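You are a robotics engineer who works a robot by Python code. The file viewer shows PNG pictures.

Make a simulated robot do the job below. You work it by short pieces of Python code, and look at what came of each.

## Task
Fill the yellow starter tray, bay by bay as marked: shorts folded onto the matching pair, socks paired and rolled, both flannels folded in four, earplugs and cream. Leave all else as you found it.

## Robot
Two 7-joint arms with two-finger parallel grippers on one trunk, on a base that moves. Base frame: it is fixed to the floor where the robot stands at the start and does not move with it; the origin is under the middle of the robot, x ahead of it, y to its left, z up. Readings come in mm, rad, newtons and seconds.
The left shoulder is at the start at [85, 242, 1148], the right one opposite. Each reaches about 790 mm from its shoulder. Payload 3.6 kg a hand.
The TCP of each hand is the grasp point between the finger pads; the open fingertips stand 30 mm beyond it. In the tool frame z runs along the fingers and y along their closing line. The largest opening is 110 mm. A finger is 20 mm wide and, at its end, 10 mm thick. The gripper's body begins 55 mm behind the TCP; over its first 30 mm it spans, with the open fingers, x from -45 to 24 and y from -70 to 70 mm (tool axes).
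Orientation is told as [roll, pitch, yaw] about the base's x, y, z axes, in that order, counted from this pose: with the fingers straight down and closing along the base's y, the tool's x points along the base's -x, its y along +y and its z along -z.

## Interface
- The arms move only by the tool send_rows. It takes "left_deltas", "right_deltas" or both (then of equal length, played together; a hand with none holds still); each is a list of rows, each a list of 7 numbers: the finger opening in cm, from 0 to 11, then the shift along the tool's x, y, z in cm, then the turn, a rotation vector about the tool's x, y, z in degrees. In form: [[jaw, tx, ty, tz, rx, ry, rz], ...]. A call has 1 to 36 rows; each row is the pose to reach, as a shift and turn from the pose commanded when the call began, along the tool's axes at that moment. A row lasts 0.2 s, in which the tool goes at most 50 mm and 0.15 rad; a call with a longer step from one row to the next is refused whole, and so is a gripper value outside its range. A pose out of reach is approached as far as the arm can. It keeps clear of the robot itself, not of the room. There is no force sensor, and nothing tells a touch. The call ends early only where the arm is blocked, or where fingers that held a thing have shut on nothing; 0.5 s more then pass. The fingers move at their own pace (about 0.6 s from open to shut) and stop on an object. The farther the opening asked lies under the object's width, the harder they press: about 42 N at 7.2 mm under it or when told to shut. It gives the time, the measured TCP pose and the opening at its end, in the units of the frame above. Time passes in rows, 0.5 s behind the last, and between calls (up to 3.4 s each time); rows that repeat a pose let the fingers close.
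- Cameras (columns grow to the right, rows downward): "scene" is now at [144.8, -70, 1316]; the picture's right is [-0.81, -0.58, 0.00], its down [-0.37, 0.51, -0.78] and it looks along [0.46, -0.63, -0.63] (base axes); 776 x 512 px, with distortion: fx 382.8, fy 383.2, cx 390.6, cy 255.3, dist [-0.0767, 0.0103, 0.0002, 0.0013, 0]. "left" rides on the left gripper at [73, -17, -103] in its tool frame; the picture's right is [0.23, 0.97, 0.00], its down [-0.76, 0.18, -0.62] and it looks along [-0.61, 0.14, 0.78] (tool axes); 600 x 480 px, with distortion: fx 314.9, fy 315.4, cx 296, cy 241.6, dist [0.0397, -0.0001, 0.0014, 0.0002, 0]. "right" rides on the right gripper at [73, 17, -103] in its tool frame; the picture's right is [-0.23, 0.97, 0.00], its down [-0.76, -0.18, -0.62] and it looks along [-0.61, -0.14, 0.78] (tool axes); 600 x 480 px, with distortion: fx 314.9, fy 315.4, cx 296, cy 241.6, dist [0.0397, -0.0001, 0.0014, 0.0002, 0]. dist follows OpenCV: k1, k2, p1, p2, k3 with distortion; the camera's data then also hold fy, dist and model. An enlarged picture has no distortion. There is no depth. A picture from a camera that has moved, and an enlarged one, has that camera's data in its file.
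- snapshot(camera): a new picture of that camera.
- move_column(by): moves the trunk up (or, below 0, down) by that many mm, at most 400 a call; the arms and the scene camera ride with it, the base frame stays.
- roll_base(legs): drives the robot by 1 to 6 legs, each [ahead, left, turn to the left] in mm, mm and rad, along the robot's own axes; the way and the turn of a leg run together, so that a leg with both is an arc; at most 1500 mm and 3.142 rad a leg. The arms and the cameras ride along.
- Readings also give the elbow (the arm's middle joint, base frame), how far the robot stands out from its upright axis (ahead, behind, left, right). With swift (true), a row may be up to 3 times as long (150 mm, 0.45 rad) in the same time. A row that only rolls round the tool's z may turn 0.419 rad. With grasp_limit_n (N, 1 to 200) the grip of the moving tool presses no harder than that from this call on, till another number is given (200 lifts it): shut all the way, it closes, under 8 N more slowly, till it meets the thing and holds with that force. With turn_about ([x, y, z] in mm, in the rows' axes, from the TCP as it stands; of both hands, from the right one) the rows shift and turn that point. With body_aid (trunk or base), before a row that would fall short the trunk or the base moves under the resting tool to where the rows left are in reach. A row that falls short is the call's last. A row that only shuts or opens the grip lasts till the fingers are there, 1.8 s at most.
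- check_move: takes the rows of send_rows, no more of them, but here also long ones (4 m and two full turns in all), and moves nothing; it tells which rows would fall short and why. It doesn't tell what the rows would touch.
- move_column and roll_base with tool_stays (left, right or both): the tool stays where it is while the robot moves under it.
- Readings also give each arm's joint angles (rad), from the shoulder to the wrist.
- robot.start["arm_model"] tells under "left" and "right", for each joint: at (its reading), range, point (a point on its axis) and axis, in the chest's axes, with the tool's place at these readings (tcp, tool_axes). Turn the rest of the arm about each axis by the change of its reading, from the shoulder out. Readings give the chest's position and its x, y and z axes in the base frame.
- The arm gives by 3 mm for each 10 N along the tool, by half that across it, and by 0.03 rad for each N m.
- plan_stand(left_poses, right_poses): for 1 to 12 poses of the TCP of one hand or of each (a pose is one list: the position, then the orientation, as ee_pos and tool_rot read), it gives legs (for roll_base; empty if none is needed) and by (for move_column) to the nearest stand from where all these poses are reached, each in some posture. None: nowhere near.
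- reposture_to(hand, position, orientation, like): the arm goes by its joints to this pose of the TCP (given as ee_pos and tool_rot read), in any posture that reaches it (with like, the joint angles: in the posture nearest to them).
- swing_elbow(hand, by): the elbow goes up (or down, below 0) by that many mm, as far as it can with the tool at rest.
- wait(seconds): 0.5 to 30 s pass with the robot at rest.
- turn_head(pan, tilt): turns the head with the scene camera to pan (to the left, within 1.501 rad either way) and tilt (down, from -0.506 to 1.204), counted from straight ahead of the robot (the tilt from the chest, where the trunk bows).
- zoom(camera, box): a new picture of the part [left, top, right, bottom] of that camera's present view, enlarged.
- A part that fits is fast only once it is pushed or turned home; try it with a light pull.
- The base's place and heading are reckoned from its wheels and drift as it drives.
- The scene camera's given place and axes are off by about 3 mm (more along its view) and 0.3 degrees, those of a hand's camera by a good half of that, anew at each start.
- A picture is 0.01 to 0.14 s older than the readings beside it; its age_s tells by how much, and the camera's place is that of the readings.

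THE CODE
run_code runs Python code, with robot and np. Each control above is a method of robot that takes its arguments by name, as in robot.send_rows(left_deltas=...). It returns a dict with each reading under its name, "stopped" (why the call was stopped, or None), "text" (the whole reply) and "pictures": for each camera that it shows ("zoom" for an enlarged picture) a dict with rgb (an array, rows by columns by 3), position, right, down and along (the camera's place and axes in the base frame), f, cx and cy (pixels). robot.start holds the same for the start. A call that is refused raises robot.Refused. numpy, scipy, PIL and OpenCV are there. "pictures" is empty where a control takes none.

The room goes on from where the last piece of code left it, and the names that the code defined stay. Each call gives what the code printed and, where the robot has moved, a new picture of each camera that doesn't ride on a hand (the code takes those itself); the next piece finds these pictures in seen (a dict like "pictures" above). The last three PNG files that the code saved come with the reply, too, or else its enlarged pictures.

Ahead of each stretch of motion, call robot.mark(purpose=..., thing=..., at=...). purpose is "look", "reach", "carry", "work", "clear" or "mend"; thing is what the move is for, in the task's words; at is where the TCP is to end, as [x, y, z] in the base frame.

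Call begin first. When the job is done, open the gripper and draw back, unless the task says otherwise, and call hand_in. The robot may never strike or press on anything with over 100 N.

Request:
begin()

```text
The code runs in /workdir/runs/start0.
t: 0.0
left_ee_pos: [407.5, -53.0, 991.5]
left_tool_rot: [0.0, 0.0, -0.004]
left_gripper_width: 109.9
left_joint angles: [1.862, 0.077, -1.574, 1.712, -2.072, 1.895, -2.119]
left_elbow: [395.9, 237.1, 1182.0]
right_ee_pos: [272.0, -389.4, 1012.1]
right_tool_rot: [-0.003, -0.009, 0.0]
right_gripper_width: 109.9
right_joint angles: [0.55, 2.325, -0.527, 2.512, -1.473, 1.175, -2.983]
right_elbow: [35.0, -479.1, 1346.0]
trunk travel left (down, up): [-265.0, 498.0]
robot x, y, heading: [-2.4, 1.1, 0.0]
stands out: [470.0, 270.0, 300.0, 560.0]
chest position: [65.6, -0.1, 1151.4]
chest axes: [[0.9834, 0.0, -0.1815], [0.0, 1.0, 0.0002], [0.1815, -0.0002, 0.9834]]
head pan, tilt: [-0.946, 0.675]
at 0 s; pictures: scene
```

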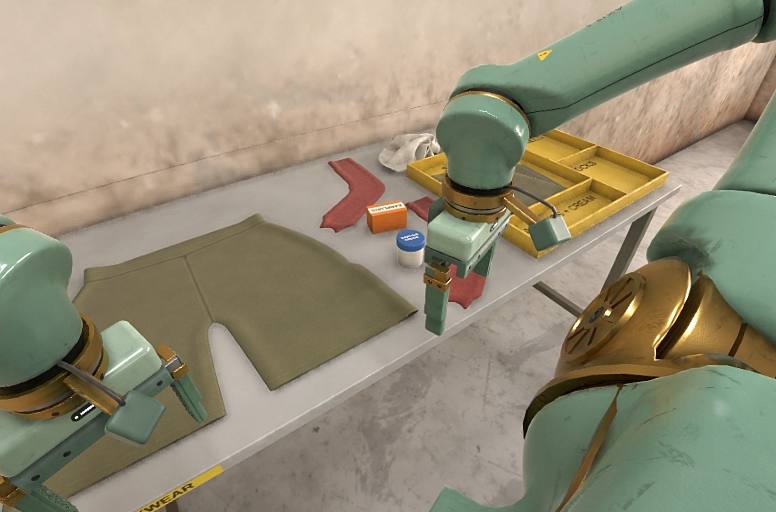

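```python
print(robot.start.keys())
print(robot.start['text'])
print(robot.start['arm_model'])
from PIL import Image
def save(p,name):
    Image.fromarray(p['rgb']).save(name)
for c in ['left','right']:
    r=robot.snapshot(camera=c)
    p=r['pictures'][c]
    print({k:v for k,v in p.items() if k!='rgb'})
    save(p,c+'.png')
p=robot.start['pictures']['scene']
print({k:v for k,v in p.items() if k!='rgb'})
```

```text
dict_keys(['stopped', 'text', 't', 'left_ee_pos', 'left_tool_rot', 'left_gripper_width', 'left_joint angles', 'left_elbow', 'right_ee_pos', 'right_tool_rot', 'right_gripper_width', 'right_joint angles', 'right_elbow', 'trunk travel left (down, up)', 'robot x, y, heading', 'stands out', 'chest position', 'chest axes', 'head pan, tilt', 'pictures', 'arm_model'])
t: 0.0
left_ee_pos: [407.5, -53.0, 991.5]
left_tool_rot: [0.0, 0.0, -0.004]
left_gripper_width: 109.9
left_joint angles: [1.862, 0.077, -1.574, 1.712, -2.072, 1.895, -2.119]
left_elbow: [395.9, 237.1, 1182.0]
right_ee_pos: [272.0, -389.4, 1012.1]
right_tool_rot: [-0.003, -0.009, 0.0]
right_gripper_width: 109.9
right_joint angles: [0.55, 2.325, -0.527, 2.512, -1.473, 1.175, -2.983]
right_elbow: [35.0, -479.1, 1346.0]
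trunk travel left (down, up): [-265.0, 498.0]
robot x, y, heading: [-2.4, 1.1, 0.0]
stands out: [470.0, 270.0, 300.0, 560.0]
chest position: [65.6, -0.1, 1151.4]
chest axes: [[0.9834, 0.0, -0.1815], [0.0, 1.0, 0.0002], [0.1815, -0.0002, 0.9834]]
head pan, tilt: [-0.946, 0.675]
{'left': {'at': [1.86174, 0.07732, -1.57464, 1.71304, -2.07083, 1.8949, -2.11831], 'range': [[-1.15192, 2.96706], [-0.40143, 2.56563], [-2.56563, 2.56563], [0.03491, 2.51327], [-2.86234, 2.86234], [-2.86234, 2.86234], [-3.00197, 3.00197]], 'point': [[19.4, 173.9, 0.2], [19.4, 241.9, 0.1], [108.8, 249.2, 27.0], [319.6, 237.0, 90.1], [341.8, 143.1, 96.4], [329.9, -52.3, 92.1], [339.9, -52.4, 38.0]], 'axis': [[0.0, -1.0, 0.0002], [-0.2873, 0.0002, 0.9578], [-0.955, -0.0772, -0.2864], [0.287, 0.0036, -0.9579], [0.0611, 0.9979, 0.022], [0.6378, 0.4483, 0.6262], [-0.1818, 0.0008, 0.9833]], 'slides': [False, False, False, False, False, False, False], 'tcp': [364.4, -52.5, -94.8], 'tool_axes': [[-0.9833, 0.0039, -0.1818], [0.004, 1.0, -0.0001], [0.1818, -0.0008, -0.9833]]}, 'right': {'at': [0.55013, 2.32425, -0.52709, 2.51205, -1.47393, 1.17391, -2.98259], 'range': [[-1.15192, 2.96706], [-0.40143, 2.56563], [-2.56563, 2.56563], [0.03491, 2.51327], [-2.86234, 2.86234], [-2.86234, 2.86234], [-3.00197, 3.00197]], 'point': [[19.4, -173.5, 0.2], [19.4, -241.5, 0.2], [-14.1, -309.7, 54.8], [-65.2, -479.0, 186.3], [27.6, -464.0, 163.7], [191.3, -388.3, 87.5], [201.8, -388.5, 33.5]], 'axis': [[0.0, -1.0, 0.0002], [-0.8522, -0.0001, -0.5232], [-0.358, -0.7292, 0.5832], [0.0988, 0.5915, 0.8002], [0.836, 0.3868, -0.3892], [-0.0387, 0.8528, -0.5208], [0.191, -0.0043, -0.9816]], 'slides': [False, False, False, False, False, False, False], 'tcp': [227.6, -389.1, -99.0], 'tool_axes': [[-0.9816, -0.0005, -0.191], [0.0003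, 1.0, -0.0043], [0.191, -0.0043, -0.9816]]}}
{'position': array([ 335.3,  -69.4, 1093.8]), 'right': array([-0.2229,  0.9748, -0.0014]), 'down': array([0.7623, 0.1752, 0.6231]), 'along': array([ 0.6076,  0.1378, -0.7822]), 'f': 314.9, 'cx': 296.0, 'cy': 241.6, 'fy': 315.4, 'dist': array([ 0.0397, -0.0001,  0.0014,  0.0002,  0.    ]), 'model': 'radial', 'age_s': 0.039}
{'position': array([ 198.5, -372.3, 1114.9]), 'right': array([ 0.2272,  0.9739, -0.0027]), 'down': array([ 0.7557, -0.1745,  0.6312]), 'along': array([ 0.6143, -0.1455, -0.7755]), 'f': 314.9, 'cx': 296.0, 'cy': 241.6, 'fy': 315.4, 'dist': array([ 0.0397, -0.0001,  0.0014,  0.0002,  0.    ]), 'model': 'radial', 'age_s': 0.027}
{'position': array([ 144.8,  -70. , 1316. ]), 'right': array([-8.115e-01, -5.843e-01,  3.000e-04]), 'down': array([-0.3654,  0.5071, -0.7806]), 'along': array([ 0.456 , -0.6336, -0.6251]), 'f': 382.8, 'cx': 390.6, 'cy': 255.3, 'fy': 383.2, 'dist': array([-0.0767,  0.0103,  0.0002,  0.0013,  0.    ]), 'model': 'radial', 'age_s': 0.044}
at 0 s; pictures: left.png, right.png
```

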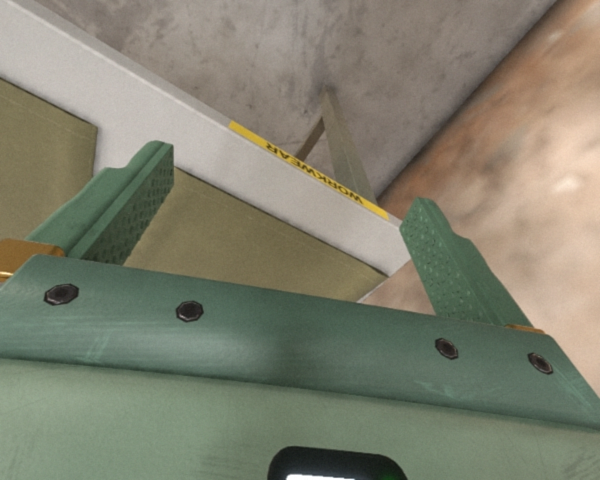

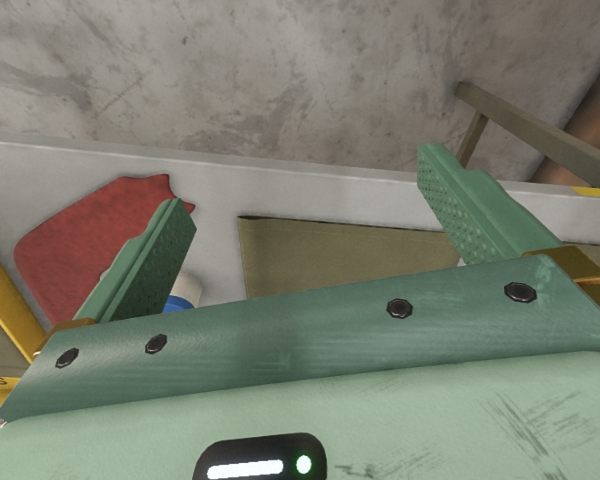

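```python
import cv2
def zoom(box,name,cam='scene'):
    r=robot.zoom(camera=cam,box=box)
    p=r['pictures']['zoom']
    save(p,name)
    return p
z1=zoom([380,90,700,290],'z1.png')
z2=zoom([300,130,520,320],'z2.png')
z3=zoom([0,170,440,512],'z3.png')
print({k:v for k,v in z1.items() if k!='rgb'}, z1['rgb'].shape)
```

```text
{'position': array([ 144.8,  -70. , 1316. ]), 'right': array([-8.115e-01, -5.843e-01,  3.000e-04]), 'down': array([-0.3654,  0.5071, -0.7806]), 'along': array([ 0.456 , -0.6336, -0.6251]), 'f': 873.6, 'cx': 24.8, 'cy': 415.8, 'age_s': 0.044} (513, 776, 3)
at 0 s; pictures: z1.png, z2.png, z3.png
```

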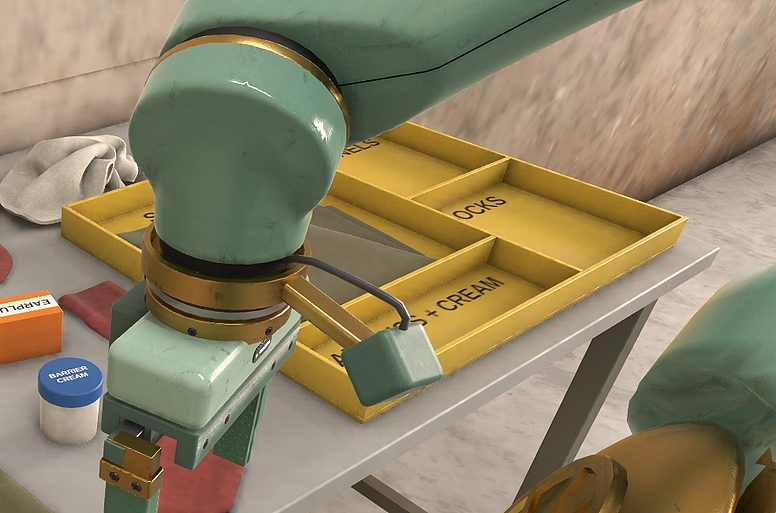

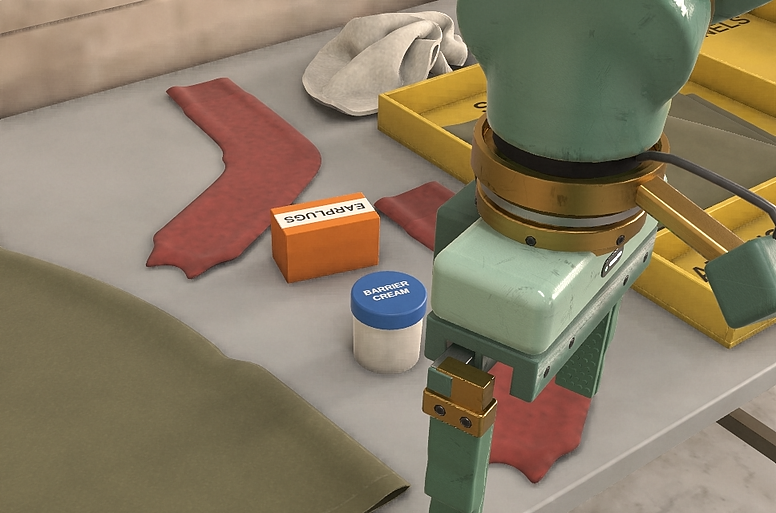

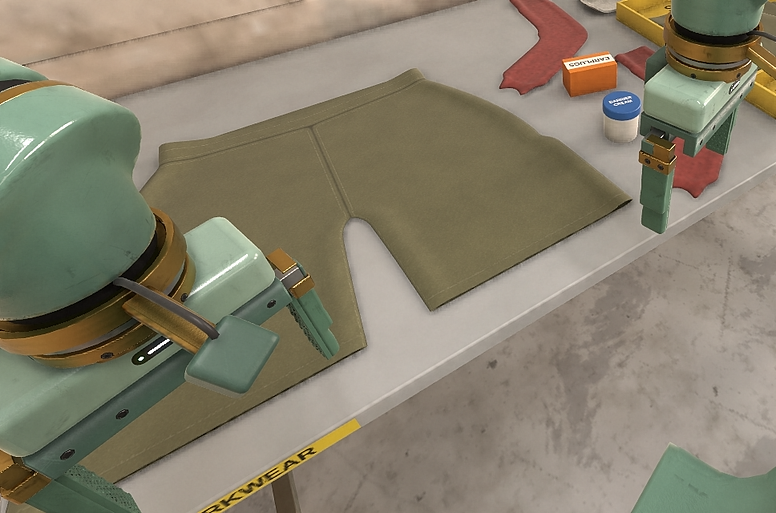

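```python
def ray(p,u,v):
    f=p['f']; fy=p.get('fy',f)
    if 'dist' in p and p['dist'] is not None:
        K=np.array([[f,0,p['cx']],[0,fy,p['cy']],[0,0,1.]])
        q=cv2.undistortPoints(np.array([[[u,v]]],float),K,np.array(p['dist'],float))[0,0]
    else:
        q=[(u-p['cx'])/f,(v-p['cy'])/fy]
    d=np.array(p['along'])+q[0]*np.array(p['right'])+q[1]*np.array(p['down'])
    return np.array(p['position'],float),d/np.linalg.norm(d)
def onz(p,u,v,z):
    o,d=ray(p,u,v); return o+d*(z-o[2])/d[2]
def tri(*obs):
    A=np.zeros((3,3));b=np.zeros(3);R=[]
    for p,u,v in obs:
        o,d=ray(p,u,v);M=np.eye(3)-np.outer(d,d);A+=M;b+=M@o;R.append((o,M))
    x=np.linalg.solve(A,b)
    return x.round(1),[round(float(np.linalg.norm(M@(x-o))),1) for o,M in R]
def proj(p,X):
    X=np.atleast_2d(np.array(X,float))-np.array(p['position'])
    x=X@np.array(p['right']);y=X@np.array(p['down']);z=X@np.array(p['along'])
    x=x/z;y=y/z
    if 'dist' in p and p['dist'] is not None:
        k1,k2,p1,p2,k3=p['dist'];r2=x*x+y*y;s=1+k1*r2+k2*r2*r2+k3*r2**3
        x,y=x*s+2*p1*x*y+p2*(r2+2*x*x), y*s+p1*(r2+2*y*y)+2*p2*x*y
    return np.stack([x*p['f']+p['cx'],y*p.get('fy',p['f'])+p['cy']],1)
S0=robot.start['pictures']['scene']
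L0=robot.snapshot(camera='left')['pictures']['left']
R0=robot.snapshot(camera='right')['pictures']['right']
print(tri((z3,632,202),(R0,238,216)))
print(tri((z3,366,346),(L0,97,126)))
print(tri((z3,359,422),(L0,231,122)))
print(tri((z2,537,484),(R0,167,175)))
```

```text
(array([ 384.9, -486.3,  806.1]), [4.2, 4.2])
(array([ 386.3, -128.8,  973.5]), [5.5, 5.5])
(array([ 440.5, -105.9,  801.1]), [0.5, 0.5])
(array([ 318.7, -543.8,  803.7]), [4.2, 4.2])
at 0 s; pictures: none, as the robot has not moved
```

```python
def ortho(p,z,xr,yr,s=1.0,name=None,grid=100,M=None):
    # image up = +x, left = +y (of frame M if given)
    xs=np.arange(xr[1],xr[0],-1/s); ys=np.arange(yr[1],yr[0],-1/s)
    X,Y=np.meshgrid(xs,ys,indexing='ij')
    P=np.stack([X.ravel(),Y.ravel(),np.full(X.size,z)],1)
    if M is not None: P=M(P)
    uv=proj(p,P)
    dz=(P-np.array(p['position']))@np.array(p['along'])
    rr=np.linalg.norm(P-np.array(p['position']),axis=1)
    uv[dz/rr<0.45]=-10
    im=cv2.remap(p['rgb'],uv[:,0].reshape(X.shape).astype(np.float32),uv[:,1].reshape(X.shape).astype(np.float32),cv2.INTER_CUBIC)
    im=np.ascontiguousarray(im)
    if grid:
        ov=im.copy()
        for x in range(int(np.ceil(xr[0]/grid)*grid),int(xr[1])+1,grid):
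            r=int(round((xr[1]-x)*s));cv2.line(ov,(0,r),(im.shape[1],r),(0,255,255),1)
        for y in range(int(np.ceil(yr[0]/grid)*grid),int(yr[1])+1,grid):
            c=int(round((yr[1]-y)*s));cv2.line(ov,(c,0),(c,im.shape[0]),(0,255,255),1)
        im=cv2.addWeighted(ov,0.3,im,0.7,0)
        for x in range(int(np.ceil(xr[0]/grid)*grid),int(xr[1])+1,grid):
            r=int(round((xr[1]-x)*s));cv2.putText(im,str(x),(2,r-2),0,0.4,(0,0,255),1)
        for y in range(int(np.ceil(yr[0]/grid)*grid),int(yr[1])+1,grid):
            c=int(round((yr[1]-y)*s));cv2.putText(im,str(y),(c+2,12),0,0.4,(0,0,255),1)
    if name: Image.fromarray(im).save(name)
    return im
ortho(S0,802,(0,1200),(-1500,300),0.6,'o.png')
for uv in [(222,468),(682,186),(450,330),(60,235),(330,156)]:
    print(uv,onz(S0,*uv,802).round())
```

```text
(222, 468) [ 440. -104.  802.]
(682, 186) [   15. -1358.   802.]
(450, 330) [ 315. -483.  802.]
(60, 235) [1227. -180.  802.]
(330, 156) [ 976. -891.  802.]
at 0 s; pictures: o.png
```

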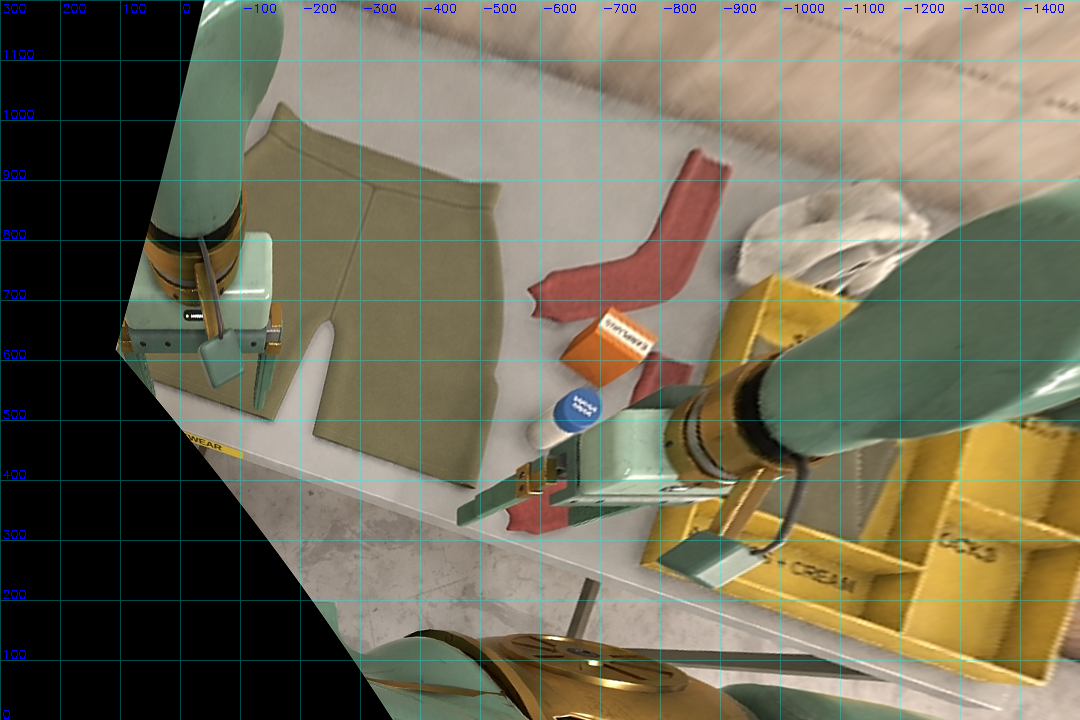

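```python
robot.mark(purpose="look",thing="shorts and the room before the table",at=[407,-53,991])
r=robot.turn_head(pan=-0.2,tilt=1.0)
print(r['text'])
```

```text
t: 1.5
left_ee_pos: [407.5, -53.0, 991.5]
left_tool_rot: [0.0, 0.0, -0.004]
left_gripper_width: 109.9
left_joint angles: [1.862, 0.077, -1.574, 1.712, -2.072, 1.895, -2.119]
left_elbow: [395.9, 237.1, 1182.0]
right_ee_pos: [272.0, -389.4, 1012.1]
right_tool_rot: [-0.003, -0.009, 0.0]
right_gripper_width: 109.9
right_joint angles: [0.55, 2.325, -0.527, 2.512, -1.473, 1.175, -2.983]
right_elbow: [35.0, -479.1, 1346.0]
trunk travel left (down, up): [-265.0, 498.0]
robot x, y, heading: [-2.4, 1.1, 0.0]
stands out: [470.0, 270.0, 300.0, 560.0]
chest position: [65.6, -0.1, 1151.4]
chest axes: [[0.9834, 0.0, -0.1815], [0.0, 1.0, 0.0002], [0.1815, -0.0002, 0.9834]]
head pan, tilt: [-0.201, 1.0]
at 2 s; pictures: scene
```

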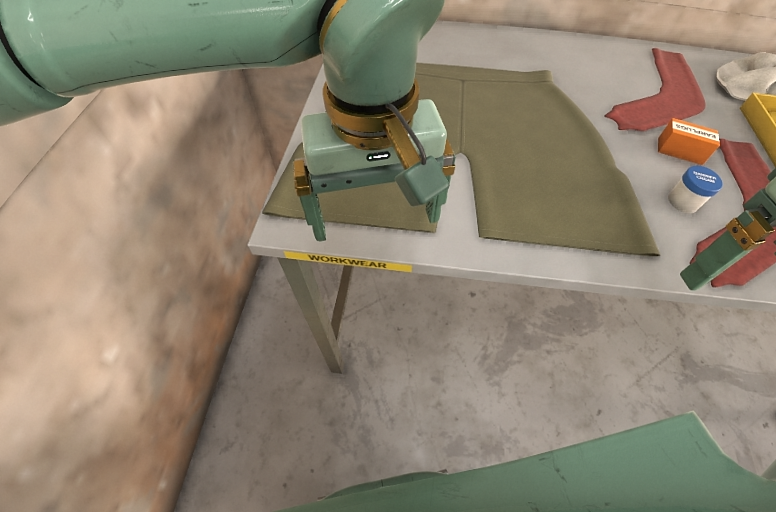

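```python
S1=seen['scene']
print({k:v for k,v in S1.items() if k!='rgb'})
print(tri((S1,660,255),(S0,417,312)))
print(tri((S1,479,236),(S0,270,391)))
print(tri((S1,412,265),(S0,221,466)))
a=onz(S1,248,245,802); b=onz(S1,770,303,802); print(a,b,np.arctan2(b[0]-a[0],a[1]-b[1]))
TH=-0.327
def T(P,th=None):
    th=TH if th is None else th
    P=np.array(P,float);c,s=np.cos(th),np.sin(th)
    Q=P.copy();Q[...,0]=c*P[...,0]+s*P[...,1];Q[...,1]=-s*P[...,0]+c*P[...,1];return Q
def B(P): return T(P,-TH)
for uv in [(248,245),(770,303),(263,212),(660,255),(550,71),(323,66),(445,20),(776,52)]: print(uv,T(onz(S1,*uv,802)).round())
for uv in [(172,510),(215,375),(250,280),(337,372),(245,70)]: print('floor',uv,T(onz(S1,*uv,0)).round())
print(T(onz(S0,682,186,802)))
for uv in [(535,285),(610,283),(745,122),(660,160)]: print('floor0',uv,T(onz(S0,*uv,0)).round())
ortho(S1,802,(300,1300),(-1000,400),0.75,'o.png',M=B);
```

```text
{'position': array([ 162.8,  -14.2, 1290.5]), 'right': array([-2.000e-01, -9.798e-01, -1.000e-04]), 'down': array([-0.8247,  0.1684, -0.5399]), 'along': array([ 0.529 , -0.1079, -0.8418]), 'f': 382.8, 'cx': 390.6, 'cy': 255.3, 'fy': 383.2, 'dist': array([-0.0767,  0.0103,  0.0002,  0.0013,  0.    ]), 'model': 'radial', 'age_s': 0.051}
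(array([ 369.4, -458.1,  836.2]), [0.6, 0.6])
(array([ 472.6, -217.3,  808.5]), [0.4, 0.4])
(array([ 448.4, -105.7,  795.7]), [1.6, 1.6])
[533.06413767 137.6140671  802.        ] [ 272.49848749 -618.14565576  802.        ] -0.3320108035000107
(248, 245) [461. 302. 802.]
(770, 303) [ 457. -498.  802.]
(263, 212) [527. 298. 802.]
(660, 255) [ 523. -342.  802.]
(550, 71) [1013. -221.  802.]
(323, 66) [961. 297. 802.]
(445, 20) [1217.   29.  802.]
(776, 52) [1238. -861.  802.]
floor (172, 510) [ 20. 669.   0.]
floor (215, 375) [425. 676.   0.]
floor (250, 280) [798. 671.   0.]
floor (337, 372) [493. 264.   0.]
floor (245, 70) [2194. 1189.    0.]
[  449.98102113 -1280.84555768   802.        ]
floor0 (535, 285) [  877. -1430.     0.]
floor0 (610, 283) [  655. -1763.     0.]
floor0 (745, 122) [ 1142. -5563.     0.]
floor0 (660, 160) [ 1224. -3585.     0.]
at 2 s; pictures: o.png
```

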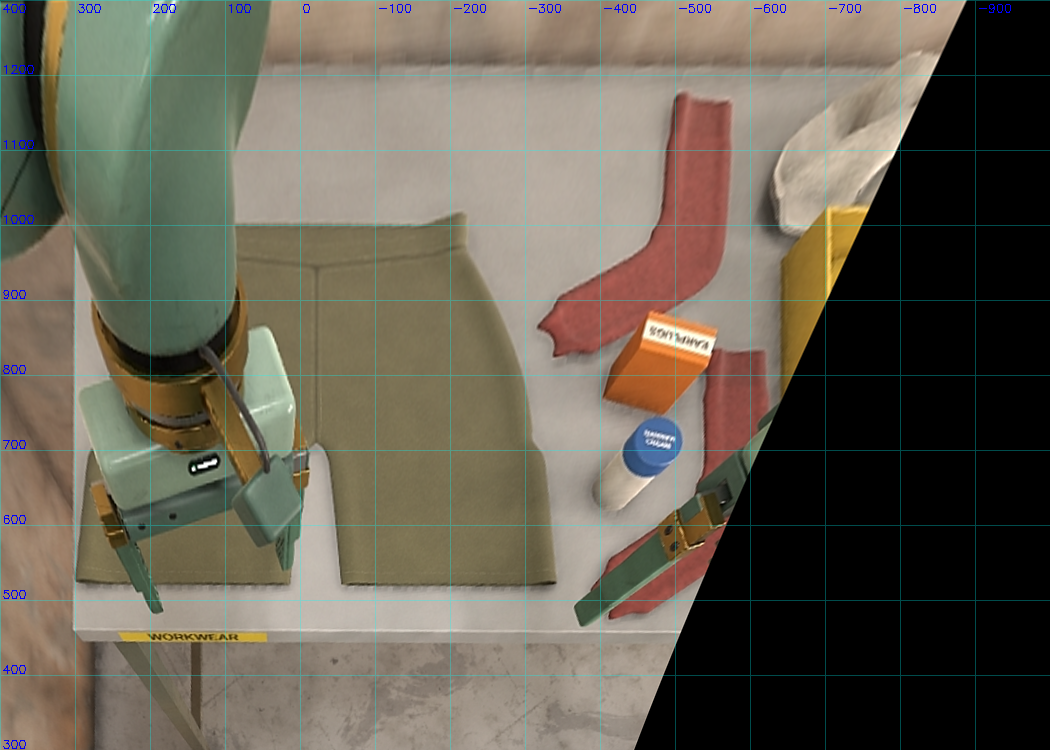

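```python
print(tri((S1,693,412),(S0,446,487)))
for z in [200,400,700,1000,1100,1200]: print(z,onz(S1,693,412,z).round(),onz(S1,445,473,z).round(),onz(S1,285,510,z).round())
z=zoom([260,380,776,512],'z1.png')
from scipy.spatial.transform import Rotation as Rot
R0m=np.diag([-1.,1,-1])
def rpy2R(r): return Rot.from_euler('xyz',r).as_matrix()@R0m
def R2rpy(R): return Rot.from_matrix(R@R0m).as_euler('xyz')
for u,pit in [(900,0),(980,0),(980,-0.5),(1100,0),(1100,-0.5)]:
    P=B([u,150,830])
    r=robot.plan_stand(left_poses=[list(P)+[0,pit,TH]])
    print(u,pit,r['text'])
```

```text
(array([ 162.7, -134.9, 1138.3]), [0.7, 0.7])
200 [ 167. -881.  200.] [ 181. -158.  200.] [177. 247. 200.]
400 [ 166. -722.  400.] [ 177. -131.  400.] [174. 199. 400.]
700 [ 165. -483.  700.] [173. -92. 700.] [170. 127. 700.]
1000 [ 164. -245. 1000.] [ 168.  -52. 1000.] [ 167.   55. 1000.]
1100 [ 163. -166. 1100.] [ 166.  -39. 1100.] [ 165.   31. 1100.]
1200 [ 163.  -86. 1200.] [ 164.  -26. 1200.] [ 164.    7. 1200.]
900 0 legs: [[300.0, -300.0, 0.0], [0.0, 0.0, -0.262]]
by: 0.0
980 0 legs: [[300.0, -75.0, 0.0], [0.0, 0.0, -1.047]]
by: 0.0
980 -0.5 legs: [[300.0, -300.0, 0.0], [0.0, 0.0, -0.262]]
by: 0.0
1100 0 legs: [[300.0, -225.0, 0.0], [0.0, 0.0, -1.047]]
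by: 0.0
1100 -0.5 legs: [[300.0, -150.0, 0.0], [0.0, 0.0, -1.047]]
by: 0.0
at 2 s; pictures: scene, z1.png
```

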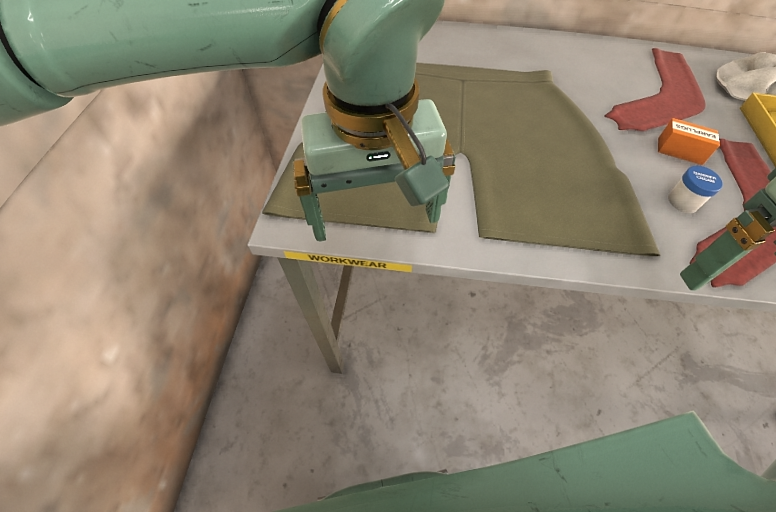

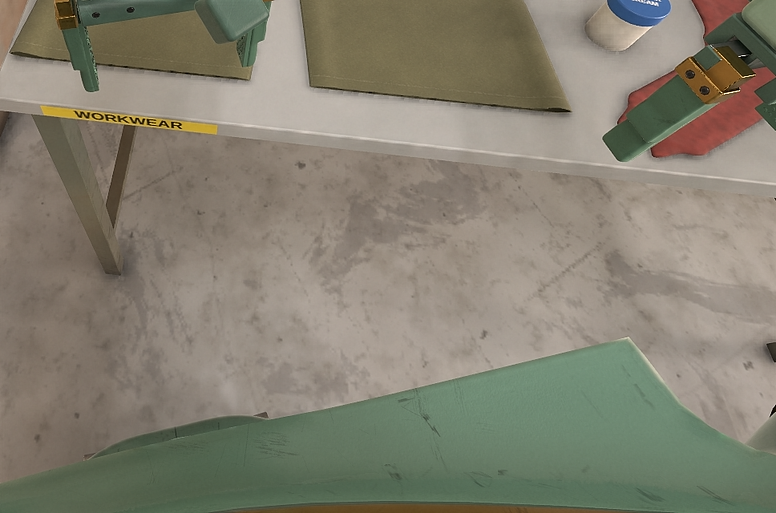

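```python
robot.mark(purpose="look",thing="starter tray and the matching pair",at=[132,-456,1012])
r=robot.roll_base(legs=[[0,0,-0.329]])
r=robot.turn_head(pan=-0.75,tilt=0.55)
print(r['text'])
```

```text
t: 4.2
left_ee_pos: [368.6, -181.2, 991.7]
left_tool_rot: [0.0, 0.0, -0.332]
left_gripper_width: 109.9
left_joint angles: [1.862, 0.077, -1.574, 1.712, -2.07, 1.895, -2.119]
left_elbow: [451.2, 96.0, 1182.1]
right_ee_pos: [131.6, -456.1, 1012.0]
right_tool_rot: [-0.003, -0.009, -0.328]
right_gripper_width: 109.9
right_joint angles: [0.55, 2.325, -0.529, 2.513, -1.475, 1.173, -2.983]
right_elbow: [-121.1, -465.0, 1346.1]
trunk travel left (down, up): [-265.0, 498.0]
robot x, y, heading: [-3.0, -0.7, -0.33]
stands out: [470.0, 300.0, 300.0, 560.0]
chest position: [62.1, -21.4, 1151.4]
chest axes: [[0.9309, -0.3169, -0.1815], [0.3223, 0.9466, 0.0002], [0.1717, -0.0587, 0.9834]]
head pan, tilt: [-0.75, 0.552]
at 4 s; pictures: scene
```

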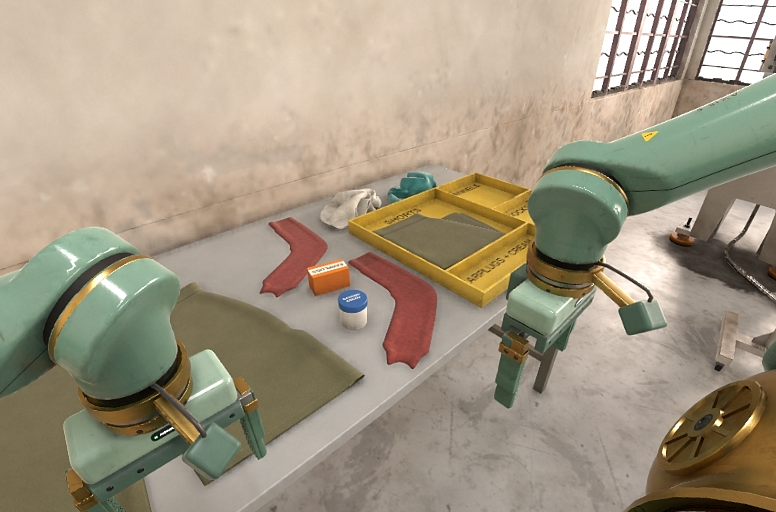

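```python
S2=seen['scene']
za=zoom([340,165,540,310],'z1.png')
zb=zoom([310,155,450,245],'z2.png')
ortho(za,812,(400,1250),(-1350,-550),1.1,'o.png',M=B);
```

```text
at 4 s; pictures: z1.png, z2.png, o.png
```

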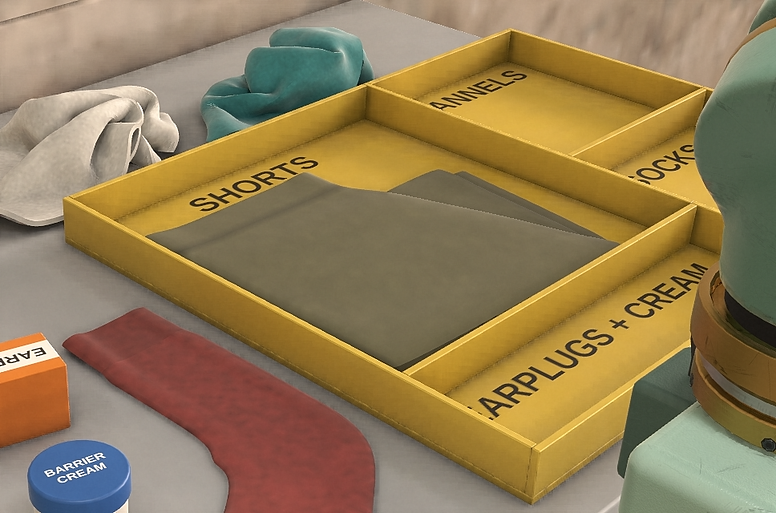

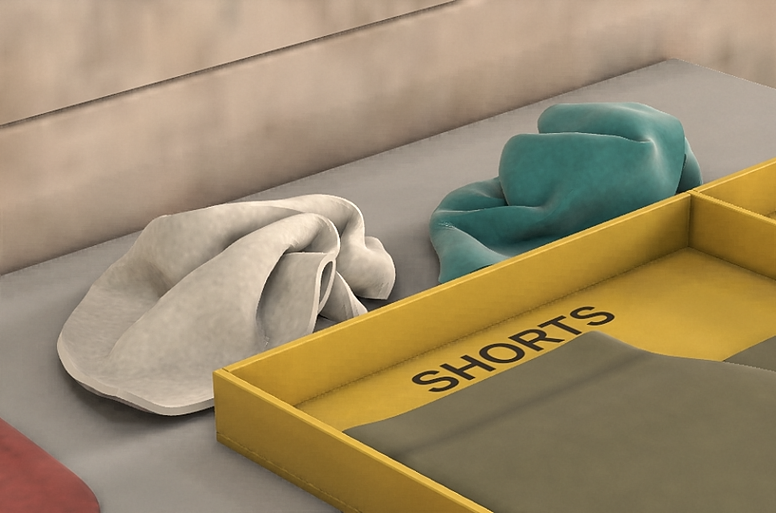

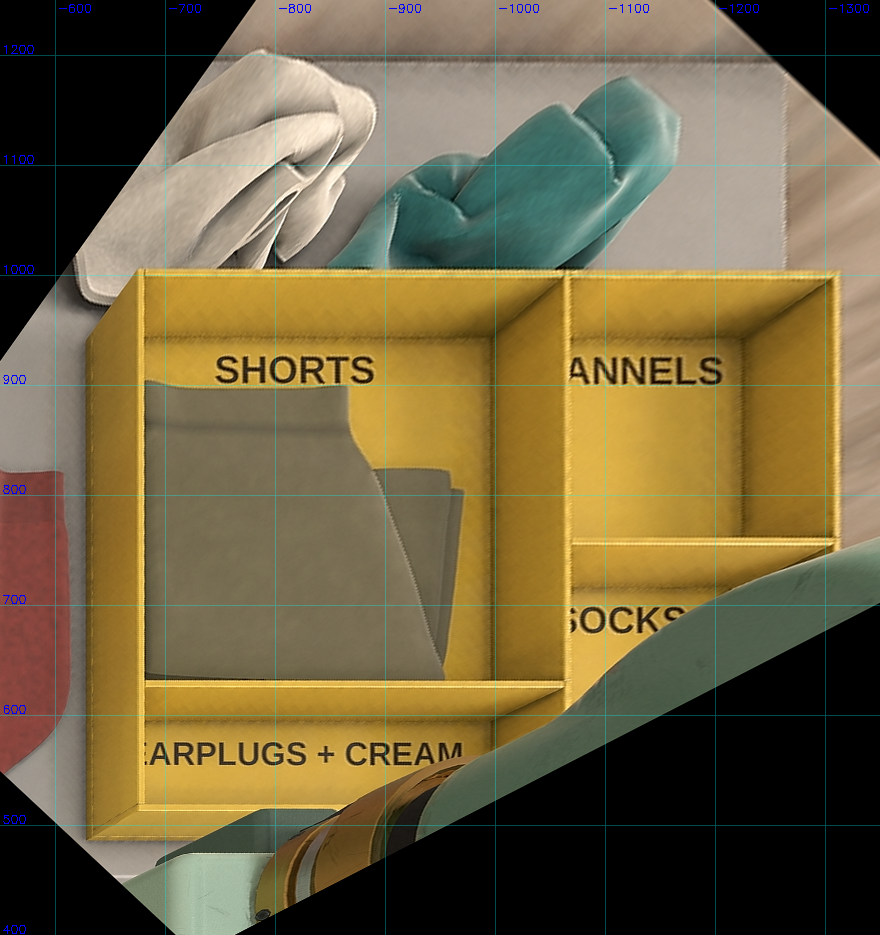

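```python
lib='''
from scipy.interpolate import PchipInterpolator
from scipy.optimize import least_squares
TH=-0.329
def Rz(a): return Rot.from_euler('z',a).as_matrix()
def ori(yaw=0,pitch=0,roll=0):
    # degrees, table frame: roll about the hand's heading, pitch<0 tips the fingers along the heading
    return Rot.from_euler('xyz',[roll,pitch,yaw],degrees=True).as_matrix()@R0m
def pose(h,r=None):
    r=ST if r is None else r
    return T(r[h+'_ee_pos']), Rz(-TH)@rpy2R(r[h+'_tool_rot'])
def upd(r):
    global ST
    ST={**ST,**{k:v for k,v in r.items() if k!='pictures'}}
    return r
def show():
    for h in ['left','right']:
        p,R=pose(h); print(h,p.round(1),np.degrees(R2rpy(R)).round(1),'jaw',ST[h+'_gripper_width'],'q',np.round(ST[h+'_joint angles'],2),'elb',T(ST[h+'_elbow']).round())
    b=ST['robot x, y, heading']; print('base',T([b[0],b[1],0]).round(1)[:2],round(np.degrees(b[2]-TH),1),'chest z',ST['chest position'][2],'t',ST['t'],'out',ST['stands out'],'stopped',ST.get('stopped'))
CMD={'left':None,'right':None}
JAW={'left':110.,'right':110.}
def start_pose(h):
    p,R=pose(h)
    c=CMD[h]
    if c is not None and np.linalg.norm(c[0]-p)<15: return c
    return p,R
def make_path(ways,v=40.,w=0.13,n=None):
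    # ways: hand -> list of (pos,R,jaw); equal counts; None keeps the value before
    full={}
    for h,W in ways.items():
        p,R=start_pose(h); L=[(np.array(p,float),R,JAW[h])]
        for q in W:
            q=list(q)+[None]*(3-len(q))
            L.append((L[-1][0] if q[0] is None else np.array(q[0],float),L[-1][1] if q[1] is None else q[1],L[-1][2] if q[2] is None else float(q[2])))
        full[h]=L
    K=len(next(iter(full.values())))
    d=np.zeros(K-1)
    for h,L in full.items():
        assert len(L)==K
        for i in range(K-1):
            a=Rot.from_matrix(L[i][1].T@L[i+1][1]).as_rotvec()
            d[i]=max(d[i],np.linalg.norm(L[i+1][0]-L[i][0])/v,np.linalg.norm(a)/w,0.3)
    s=np.r_[0,np.cumsum(d)]
    N=int(np.ceil(s[-1]))+1 if n is None else n
    from scipy.spatial.transform import Slerp
    while True:
        k=np.arange(1,N+1); sp=np.minimum(np.minimum(k,N+1-k)/2.,1.) if N>3 else np.ones(N)
        tt=np.minimum(np.cumsum(sp)/sp.sum()*s[-1],s[-1])
        out={};ok=True
        for h,L in full.items():
            P=PchipInterpolator(s,np.array([q[0] for q in L]))(tt)
            Rs=Slerp(s,Rot.from_matrix([q[1] for q in L]))(tt).as_matrix()
            J=np.interp(tt,s,[q[2] for q in L])
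            PP=np.vstack([L[0][0],P]);RR=[L[0][1]]+list(Rs)
            if np.linalg.norm(np.diff(PP,axis=0),axis=1).max()>49 or max(Rot.from_matrix(RR[i].T@RR[i+1]).magnitude() for i in range(N))>0.147: ok=False
            out[h]=list(zip(P,Rs,J))
        if ok: return out
        N+=1
def to_rows(h,seq,base=None):
    p0,R0_=start_pose(h) if base is None else base
    return [[float(np.clip(j/10,0,11))]+list(map(float,R0_.T@(p-p0)/10))+list(map(float,np.degrees(Rot.from_matrix(R0_.T@R).as_rotvec()))) for p,R,j in seq]
def play(path,**kw):
    N=len(next(iter(path.values())))
    nc=int(np.ceil(N/36)); m=int(np.ceil(N/nc))
    for i in range(0,N,m):
        a={h+'_deltas':to_rows(h,s[i:i+m]) for h,s in path.items()}
        r=upd(robot.send_rows(**a,**kw))
        for h,s in path.items():
            e=s[i:i+m][-1]; CMD[h]=(e[0],e[1]); JAW[h]=e[2]
        if r['stopped']:
            print('STOPPED',r['stopped'])
            for h in path: CMD[h]=None
            return r
    return r
def chk(path):
    N=len(next(iter(path.values())))
    idx=sorted(set(np.round(np.linspace(0,N-1,min(N,36))).astype(int)))
    r=robot.check_move(**{h+'_deltas':to_rows(h,[s[i] for i in idx]) for h,s in path.items()})
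    return r['text']
def go(left=None,right=None,v=40.,w=0.13,n=None,check=False,**kw):
    ways={h:W for h,W in [('left',left),('right',right)] if W is not None}
    path=make_path(ways,v,w,n)
    if check: 
        t=chk(path); print(len(next(iter(path.values()))),'rows:',t); return t
    return play(path,**kw)
def grip(left=None,right=None,**kw):
    a={}
    for h,j in [('left',left),('right',right)]:
        if j is not None: a[h+'_deltas']=[[j/10,0,0,0,0,0,0]]; JAW[h]=float(j)
    return upd(robot.send_rows(**a,**kw))
def base_pose():
    b=ST['robot x, y, heading']; q=T([b[0],b[1],0]); return q[0],q[1],b[2]-TH
def drive(legs,**kw):
    r=upd(robot.roll_base(legs=legs,**kw)); CMD['left']=CMD['right']=None
    if r['stopped']: print('STOPPED',r['stopped'])
    return r
def leg_to(u,v,hdeg,frm=None):
    # one leg (an arc if it turns) that ends at this table pose
    u0,v0,h0=base_pose() if frm is None else frm
    d=(Rz(-h0)@[u-u0,v-v0,0])[:2]; a=np.radians(hdeg)-h0
    if abs(a)>1e-4:
        M=np.array([[np.sin(a),-(1-np.cos(a))],[1-np.cos(a),np.sin(a)]])/a; d=np.linalg.solve(M,d)
    return [float(d[0]),float(d[1]),float(a)]
def mark(purpose,thing,at): robot.mark(purpose=purpose,thing=thing,at=[float(x) for x in B(at)])
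def snap(c,name=None):
    p=robot.snapshot(camera=c)['pictures'][c]
    if name: save(p,name)
    return p
def tz(p,u,v,z=None): return T(onz(p,u,v,ZT if z is None else z)).round(1)
def ttri(*o):
    x,e=tri(*o); return T(x).round(1),e
AM=robot.start['arm_model']
def fk(h,q):
    m=AM[h];R=np.eye(3);t=np.zeros(3);pts=[]
    for i in range(7):
        a=np.array(m['axis'][i]);a=a/np.linalg.norm(a);c=np.array(m['point'][i])
        pts.append(R@c+t)
        Ri=Rot.from_rotvec(a*(q[i]-m['at'][i])).as_matrix()
        t=R@(c-Ri@c)+t;R=R@Ri
    return R@np.array(m['tcp'])+t,R@np.array(m['tool_axes']).T,np.array(pts)
CHR=np.array(robot.start['chest axes']).T
def chest(bp,z=1151.4):
    Rb=Rz(bp[2]); return np.array([bp[0],bp[1],0])+Rb@np.array([68,0,z]),Rb@CHR
def fkw(h,q,bp=None,z=None):
    c,Rc=chest(base_pose() if bp is None else bp,ST['chest position'][2] if z is None else z)
    p,R,pts=fk(h,q); return c+Rc@p,Rc@R,c+pts@Rc.T
def ik(h,p,R,q0,bp=None,z=None,reg=3.):
    lo,hi=np.array(AM[h]['range']).T
    q0=np.clip(q0,lo+0.03,hi-0.03)
    def f(q):
        a,b,_=fkw(h,q,bp,z)
        return np.r_[a-p,200*Rot.from_matrix(R.T@b).as_rotvec(),reg*(q-q0)]
    s=least_squares(f,q0,bounds=(lo+0.02,hi-0.02),max_nfev=60)
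    return s.x,np.linalg.norm(s.fun[:6])
'''
ST={k:v for k,v in r.items() if k!='pictures'}
ZT=802.
open('lib.py','w').write(lib); exec(lib)
show()
for h in ['left','right']:
    a,b,pts=fkw(h,ST[h+'_joint angles']); print(a.round(1),np.degrees(R2rpy(b)).round(1),pts.round())
```

```text
left [407.4 -52.4 991.7] [ 0.   0.  -0.2] jaw 109.9 q [ 1.86  0.08 -1.57  1.71 -2.07  1.9  -2.12] elb [ 396.  237. 1182.]
right [ 271.9 -389.1 1012. ] [-0.2 -0.5  0.1] jaw 109.9 q [ 0.55  2.33 -0.53  2.51 -1.48  1.17 -2.98] elb [  36. -479. 1346.]
base [-2.6 -1.6] -0.1 chest z 1151.4 t 4.2 out [470.0, 300.0, 300.0, 560.0] stopped None
[406.5 -54.7 992.3] [-0.1  0.  -0.3] [[  85.  172. 1148.]
 [  85.  240. 1148.]
 [ 178.  247. 1158.]
 [ 396.  235. 1182.]
 [ 419.  141. 1184.]
 [ 407.  -54. 1182.]
 [ 407.  -55. 1127.]]
[ 270.4 -391.2 1012.3] [-0.3 -0.5  0. ] [[  84. -175. 1148.]
 [  84. -243. 1148.]
 [  61. -311. 1208.]
 [  35. -481. 1346.]
 [ 122. -466. 1307.]
 [ 269. -390. 1202.]
 [ 269. -391. 1147.]]
at 4 s; pictures: none, as the robot has not moved
```

```python
W=[([440,0,1020],ori(85,-5),90),([460,50,1040],ori(160,-15),70)]
t=go(left=W,check=True)
mark("look","room between trunk and table, on the way to the shorts",[460,50,1040])
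go(left=W); show()
Lb=snap('left','left.png')
```

```text
23 rows: every row is in reach
left [ 459.6   50.  1040.4] [  0.2 -15.  160. ] jaw 70.0 q [ 1.82  0.26 -1.41  1.52 -2.24  2.44  0.03] elb [ 393.  295. 1172.]
right [ 271.7 -389.  1012.2] [-0.2 -0.5  0.1] jaw 109.9 q [ 0.56  2.33 -0.53  2.51 -1.47  1.18 -2.99] elb [  34. -478. 1346.]
base [-2.6 -1.6] -0.1 chest z 1150.4 t 9.0 out [580.0, 300.0, 360.0, 560.0] stopped None
at 9 s; pictures: scene, left.png
```

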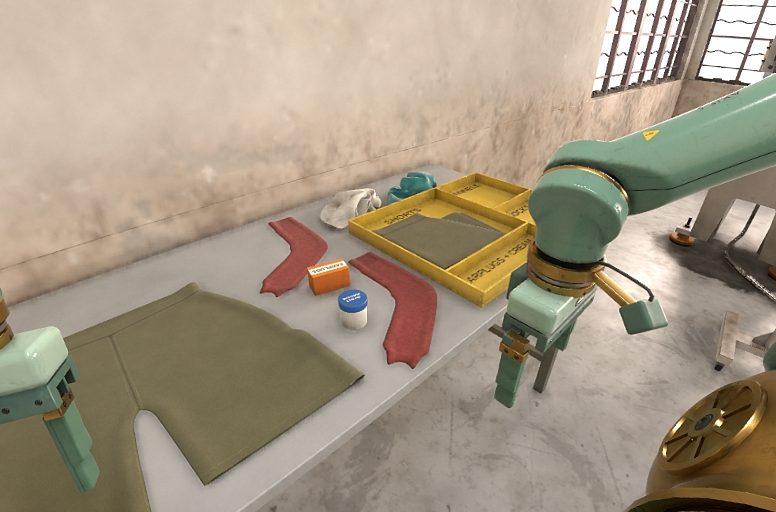

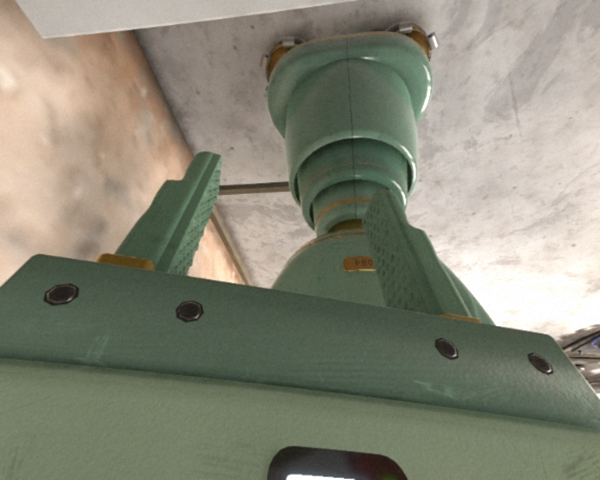

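```python
zl=zoom([230,10,510,330],'z1.png','left')
print(T(Lb['position']))
for n,uv in dict(torso_bottom=(345,232),torsoL=(275,288),torsoL2=(295,252),torsoR=(490,322),torsoR2=(440,258),topL=(315,225),secL=(300,190),secR=(410,190),colL=(288,150),colR=(416,145),baseL=(268,95),baseR=(433,70),basefront=(348,33),label=(360,263),coltop=(352,137),sec2top=(352,168),sec3top=(352,198),sec4=(345,220)).items():
    o,d=ray(Lb,*uv);o=T(o);d=T(d)
    s=-(o[:2]@d[:2])/(d[:2]@d[:2]);c=o+s*d
    print(n,'closest to axis',c.round(),'| at x=100,140,170,200 z:',[int(o[2]+d[2]*(x-o[0])/d[0]) for x in (100,140,170,200)],'| floor',(o-d*o[2]/d[2]).round())
```

```text
[ 556.96777634   33.1314973  1120.        ]
torso_bottom closest to axis [ -0.  19. 675.] | at x=100,140,170,200 z: [755, 787, 811, 835] | floor [-846.   -4.    0.]
torsoL closest to axis [ 37. 156. 834.] | at x=100,140,170,200 z: [868, 890, 907, 923] | floor [-1480.   514.     0.]
torsoL2 closest to axis [ 21. 125. 741.] | at x=100,140,170,200 z: [796, 825, 846, 867] | floor [-1026.   304.     0.]
torsoR closest to axis [  81. -181.  918.] | at x=100,140,170,200 z: [925, 942, 955, 968] | floor [-2080. -1151.     0.]
torsoR2 closest to axis [  52. -147.  785.] | at x=100,140,170,200 z: [816, 843, 863, 883] | floor [-1132.  -569.     0.]
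topL closest to axis [  8.  85. 658.] | at x=100,140,170,200 z: [735, 769, 794, 819] | floor [-774.  160.    0.]
secL closest to axis [ 21. 123. 555.] | at x=100,140,170,200 z: [638, 680, 712, 743] | floor [-506.  211.    0.]
secR closest to axis [  39. -127.  595.] | at x=100,140,170,200 z: [656, 696, 727, 757] | floor [-547. -307.    0.]
colL closest to axis [ 39. 160. 419.] | at x=100,140,170,200 z: [501, 555, 596, 636] | floor [-270.  235.    0.]
colR closest to axis [  60. -157.  466.] | at x=100,140,170,200 z: [518, 571, 610, 650] | floor [-294. -292.    0.]
baseL closest to axis [ 92. 224. 227.] | at x=100,140,170,200 z: [241, 318, 376, 434] | floor [-26. 273.   0.]
baseR closest to axis [ 129. -219.  259.] | at x=100,140,170,200 z: [202, 282, 342, 402] | floor [  -1. -295.    0.]
basefront closest to axis [   4.  -31. -369.] | at x=100,140,170,200 z: [-109, -2, 78, 159] | floor [141. -15.   0.]
label closest to axis [  1.  -9. 759.] | at x=100,140,170,200 z: [823, 849, 868, 888] | floor [-1168.   -96.     0.]
coltop closest to axis [  1. -14. 330.] | at x=100,140,170,200 z: [470, 527, 570, 612] | floor [-231.  -34.    0.]
sec2top closest to axis [  1.  -8. 463.] | at x=100,140,170,200 z: [580, 627, 662, 698] | floor [-391.  -36.    0.]
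sec3top closest to axis [  0.  -2. 571.] | at x=100,140,170,200 z: [669, 709, 738, 768] | floor [-580.  -39.    0.]
sec4 closest to axis [ -0.  17. 640.] | at x=100,140,170,200 z: [726, 760, 786, 812] | floor [-743.   -4.    0.]
at 9 s; pictures: z1.png
```

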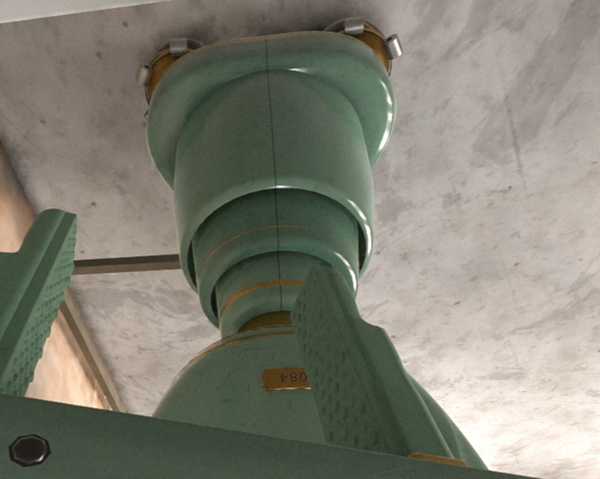

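```python
def rel(p,R,stand):
    # where a table pose at a future stand lies now, riding with the base
    u,v,h=stand;h=np.radians(h);b=base_pose()
    M=Rz(b[2]-h)
    return M@(np.array(p,float)-[u,v,0])+[b[0],b[1],0],M@R
SA=(270,-120,40);SB=(270,-450,40)
def W_(lst): return [rel(p,R,s)+(j,) for p,R,j,s in lst]
for pit in [-15,-25,-32]:
    WR=W_([([930,150,960],ori(0,pit),60,SA),([965,165,830],ori(0,pit),60,SA),([965,135,920],ori(0,pit),60,SA),([965,-207,845],ori(0,pit),60,SB)])
    WL=W_([([555,260,960],ori(180,0),60,SA),([555,272,830],ori(180,0),60,SA),([555,160,960],ori(180,0),60,SA),([555,-314,845],ori(180,0),60,SB)])
    print(pit);go(left=WL,right=WR,check=True)
ortho(S1,802,(450,1050),(-400,320),1.3,'o.png',M=B);
ortho(S0,802,(450,1050),(-400,320),1.3,'o2.png',M=B);
```

```text
-15
30 rows: right hand would fall short: row 11, 12, 13, 14, 15, 16, 17, 18, 19, 20, 21, 22, 23, 24, 25, 26, 27, 28, 29, 30 (row 11: joint 1, 2 at its end (1 is at the shoulder); short by 10.0 mm and 0.017 rad; another posture of the arm reaches the last pose; with body_aid the robot looks for a place from which the rows are in reach)
-25
30 rows: right hand would fall short: row 11, 12, 13, 14, 15, 16, 17, 18, 19, 20, 21, 22, 23, 24, 25, 26, 27, 28, 29, 30 (row 11: joint 1, 2 at its end (1 is at the shoulder); short by 4.0 mm and 0.0 rad; another posture of the arm reaches the last pose; with body_aid the robot looks for a place from which the rows are in reach)
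-32
30 rows: right hand would fall short: row 12, 13, 14, 15, 16, 17, 18, 19, 20, 21, 22, 23, 24, 25, 26, 27, 28, 29, 30 (row 12: joint 1, 2 at its end (1 is at the shoulder); short by 23.0 mm and 0.07 rad; another posture of the arm reaches the last pose; with body_aid the robot looks for a place from which the rows are in reach)
at 9 s; pictures: scene, o.png, o2.png
```

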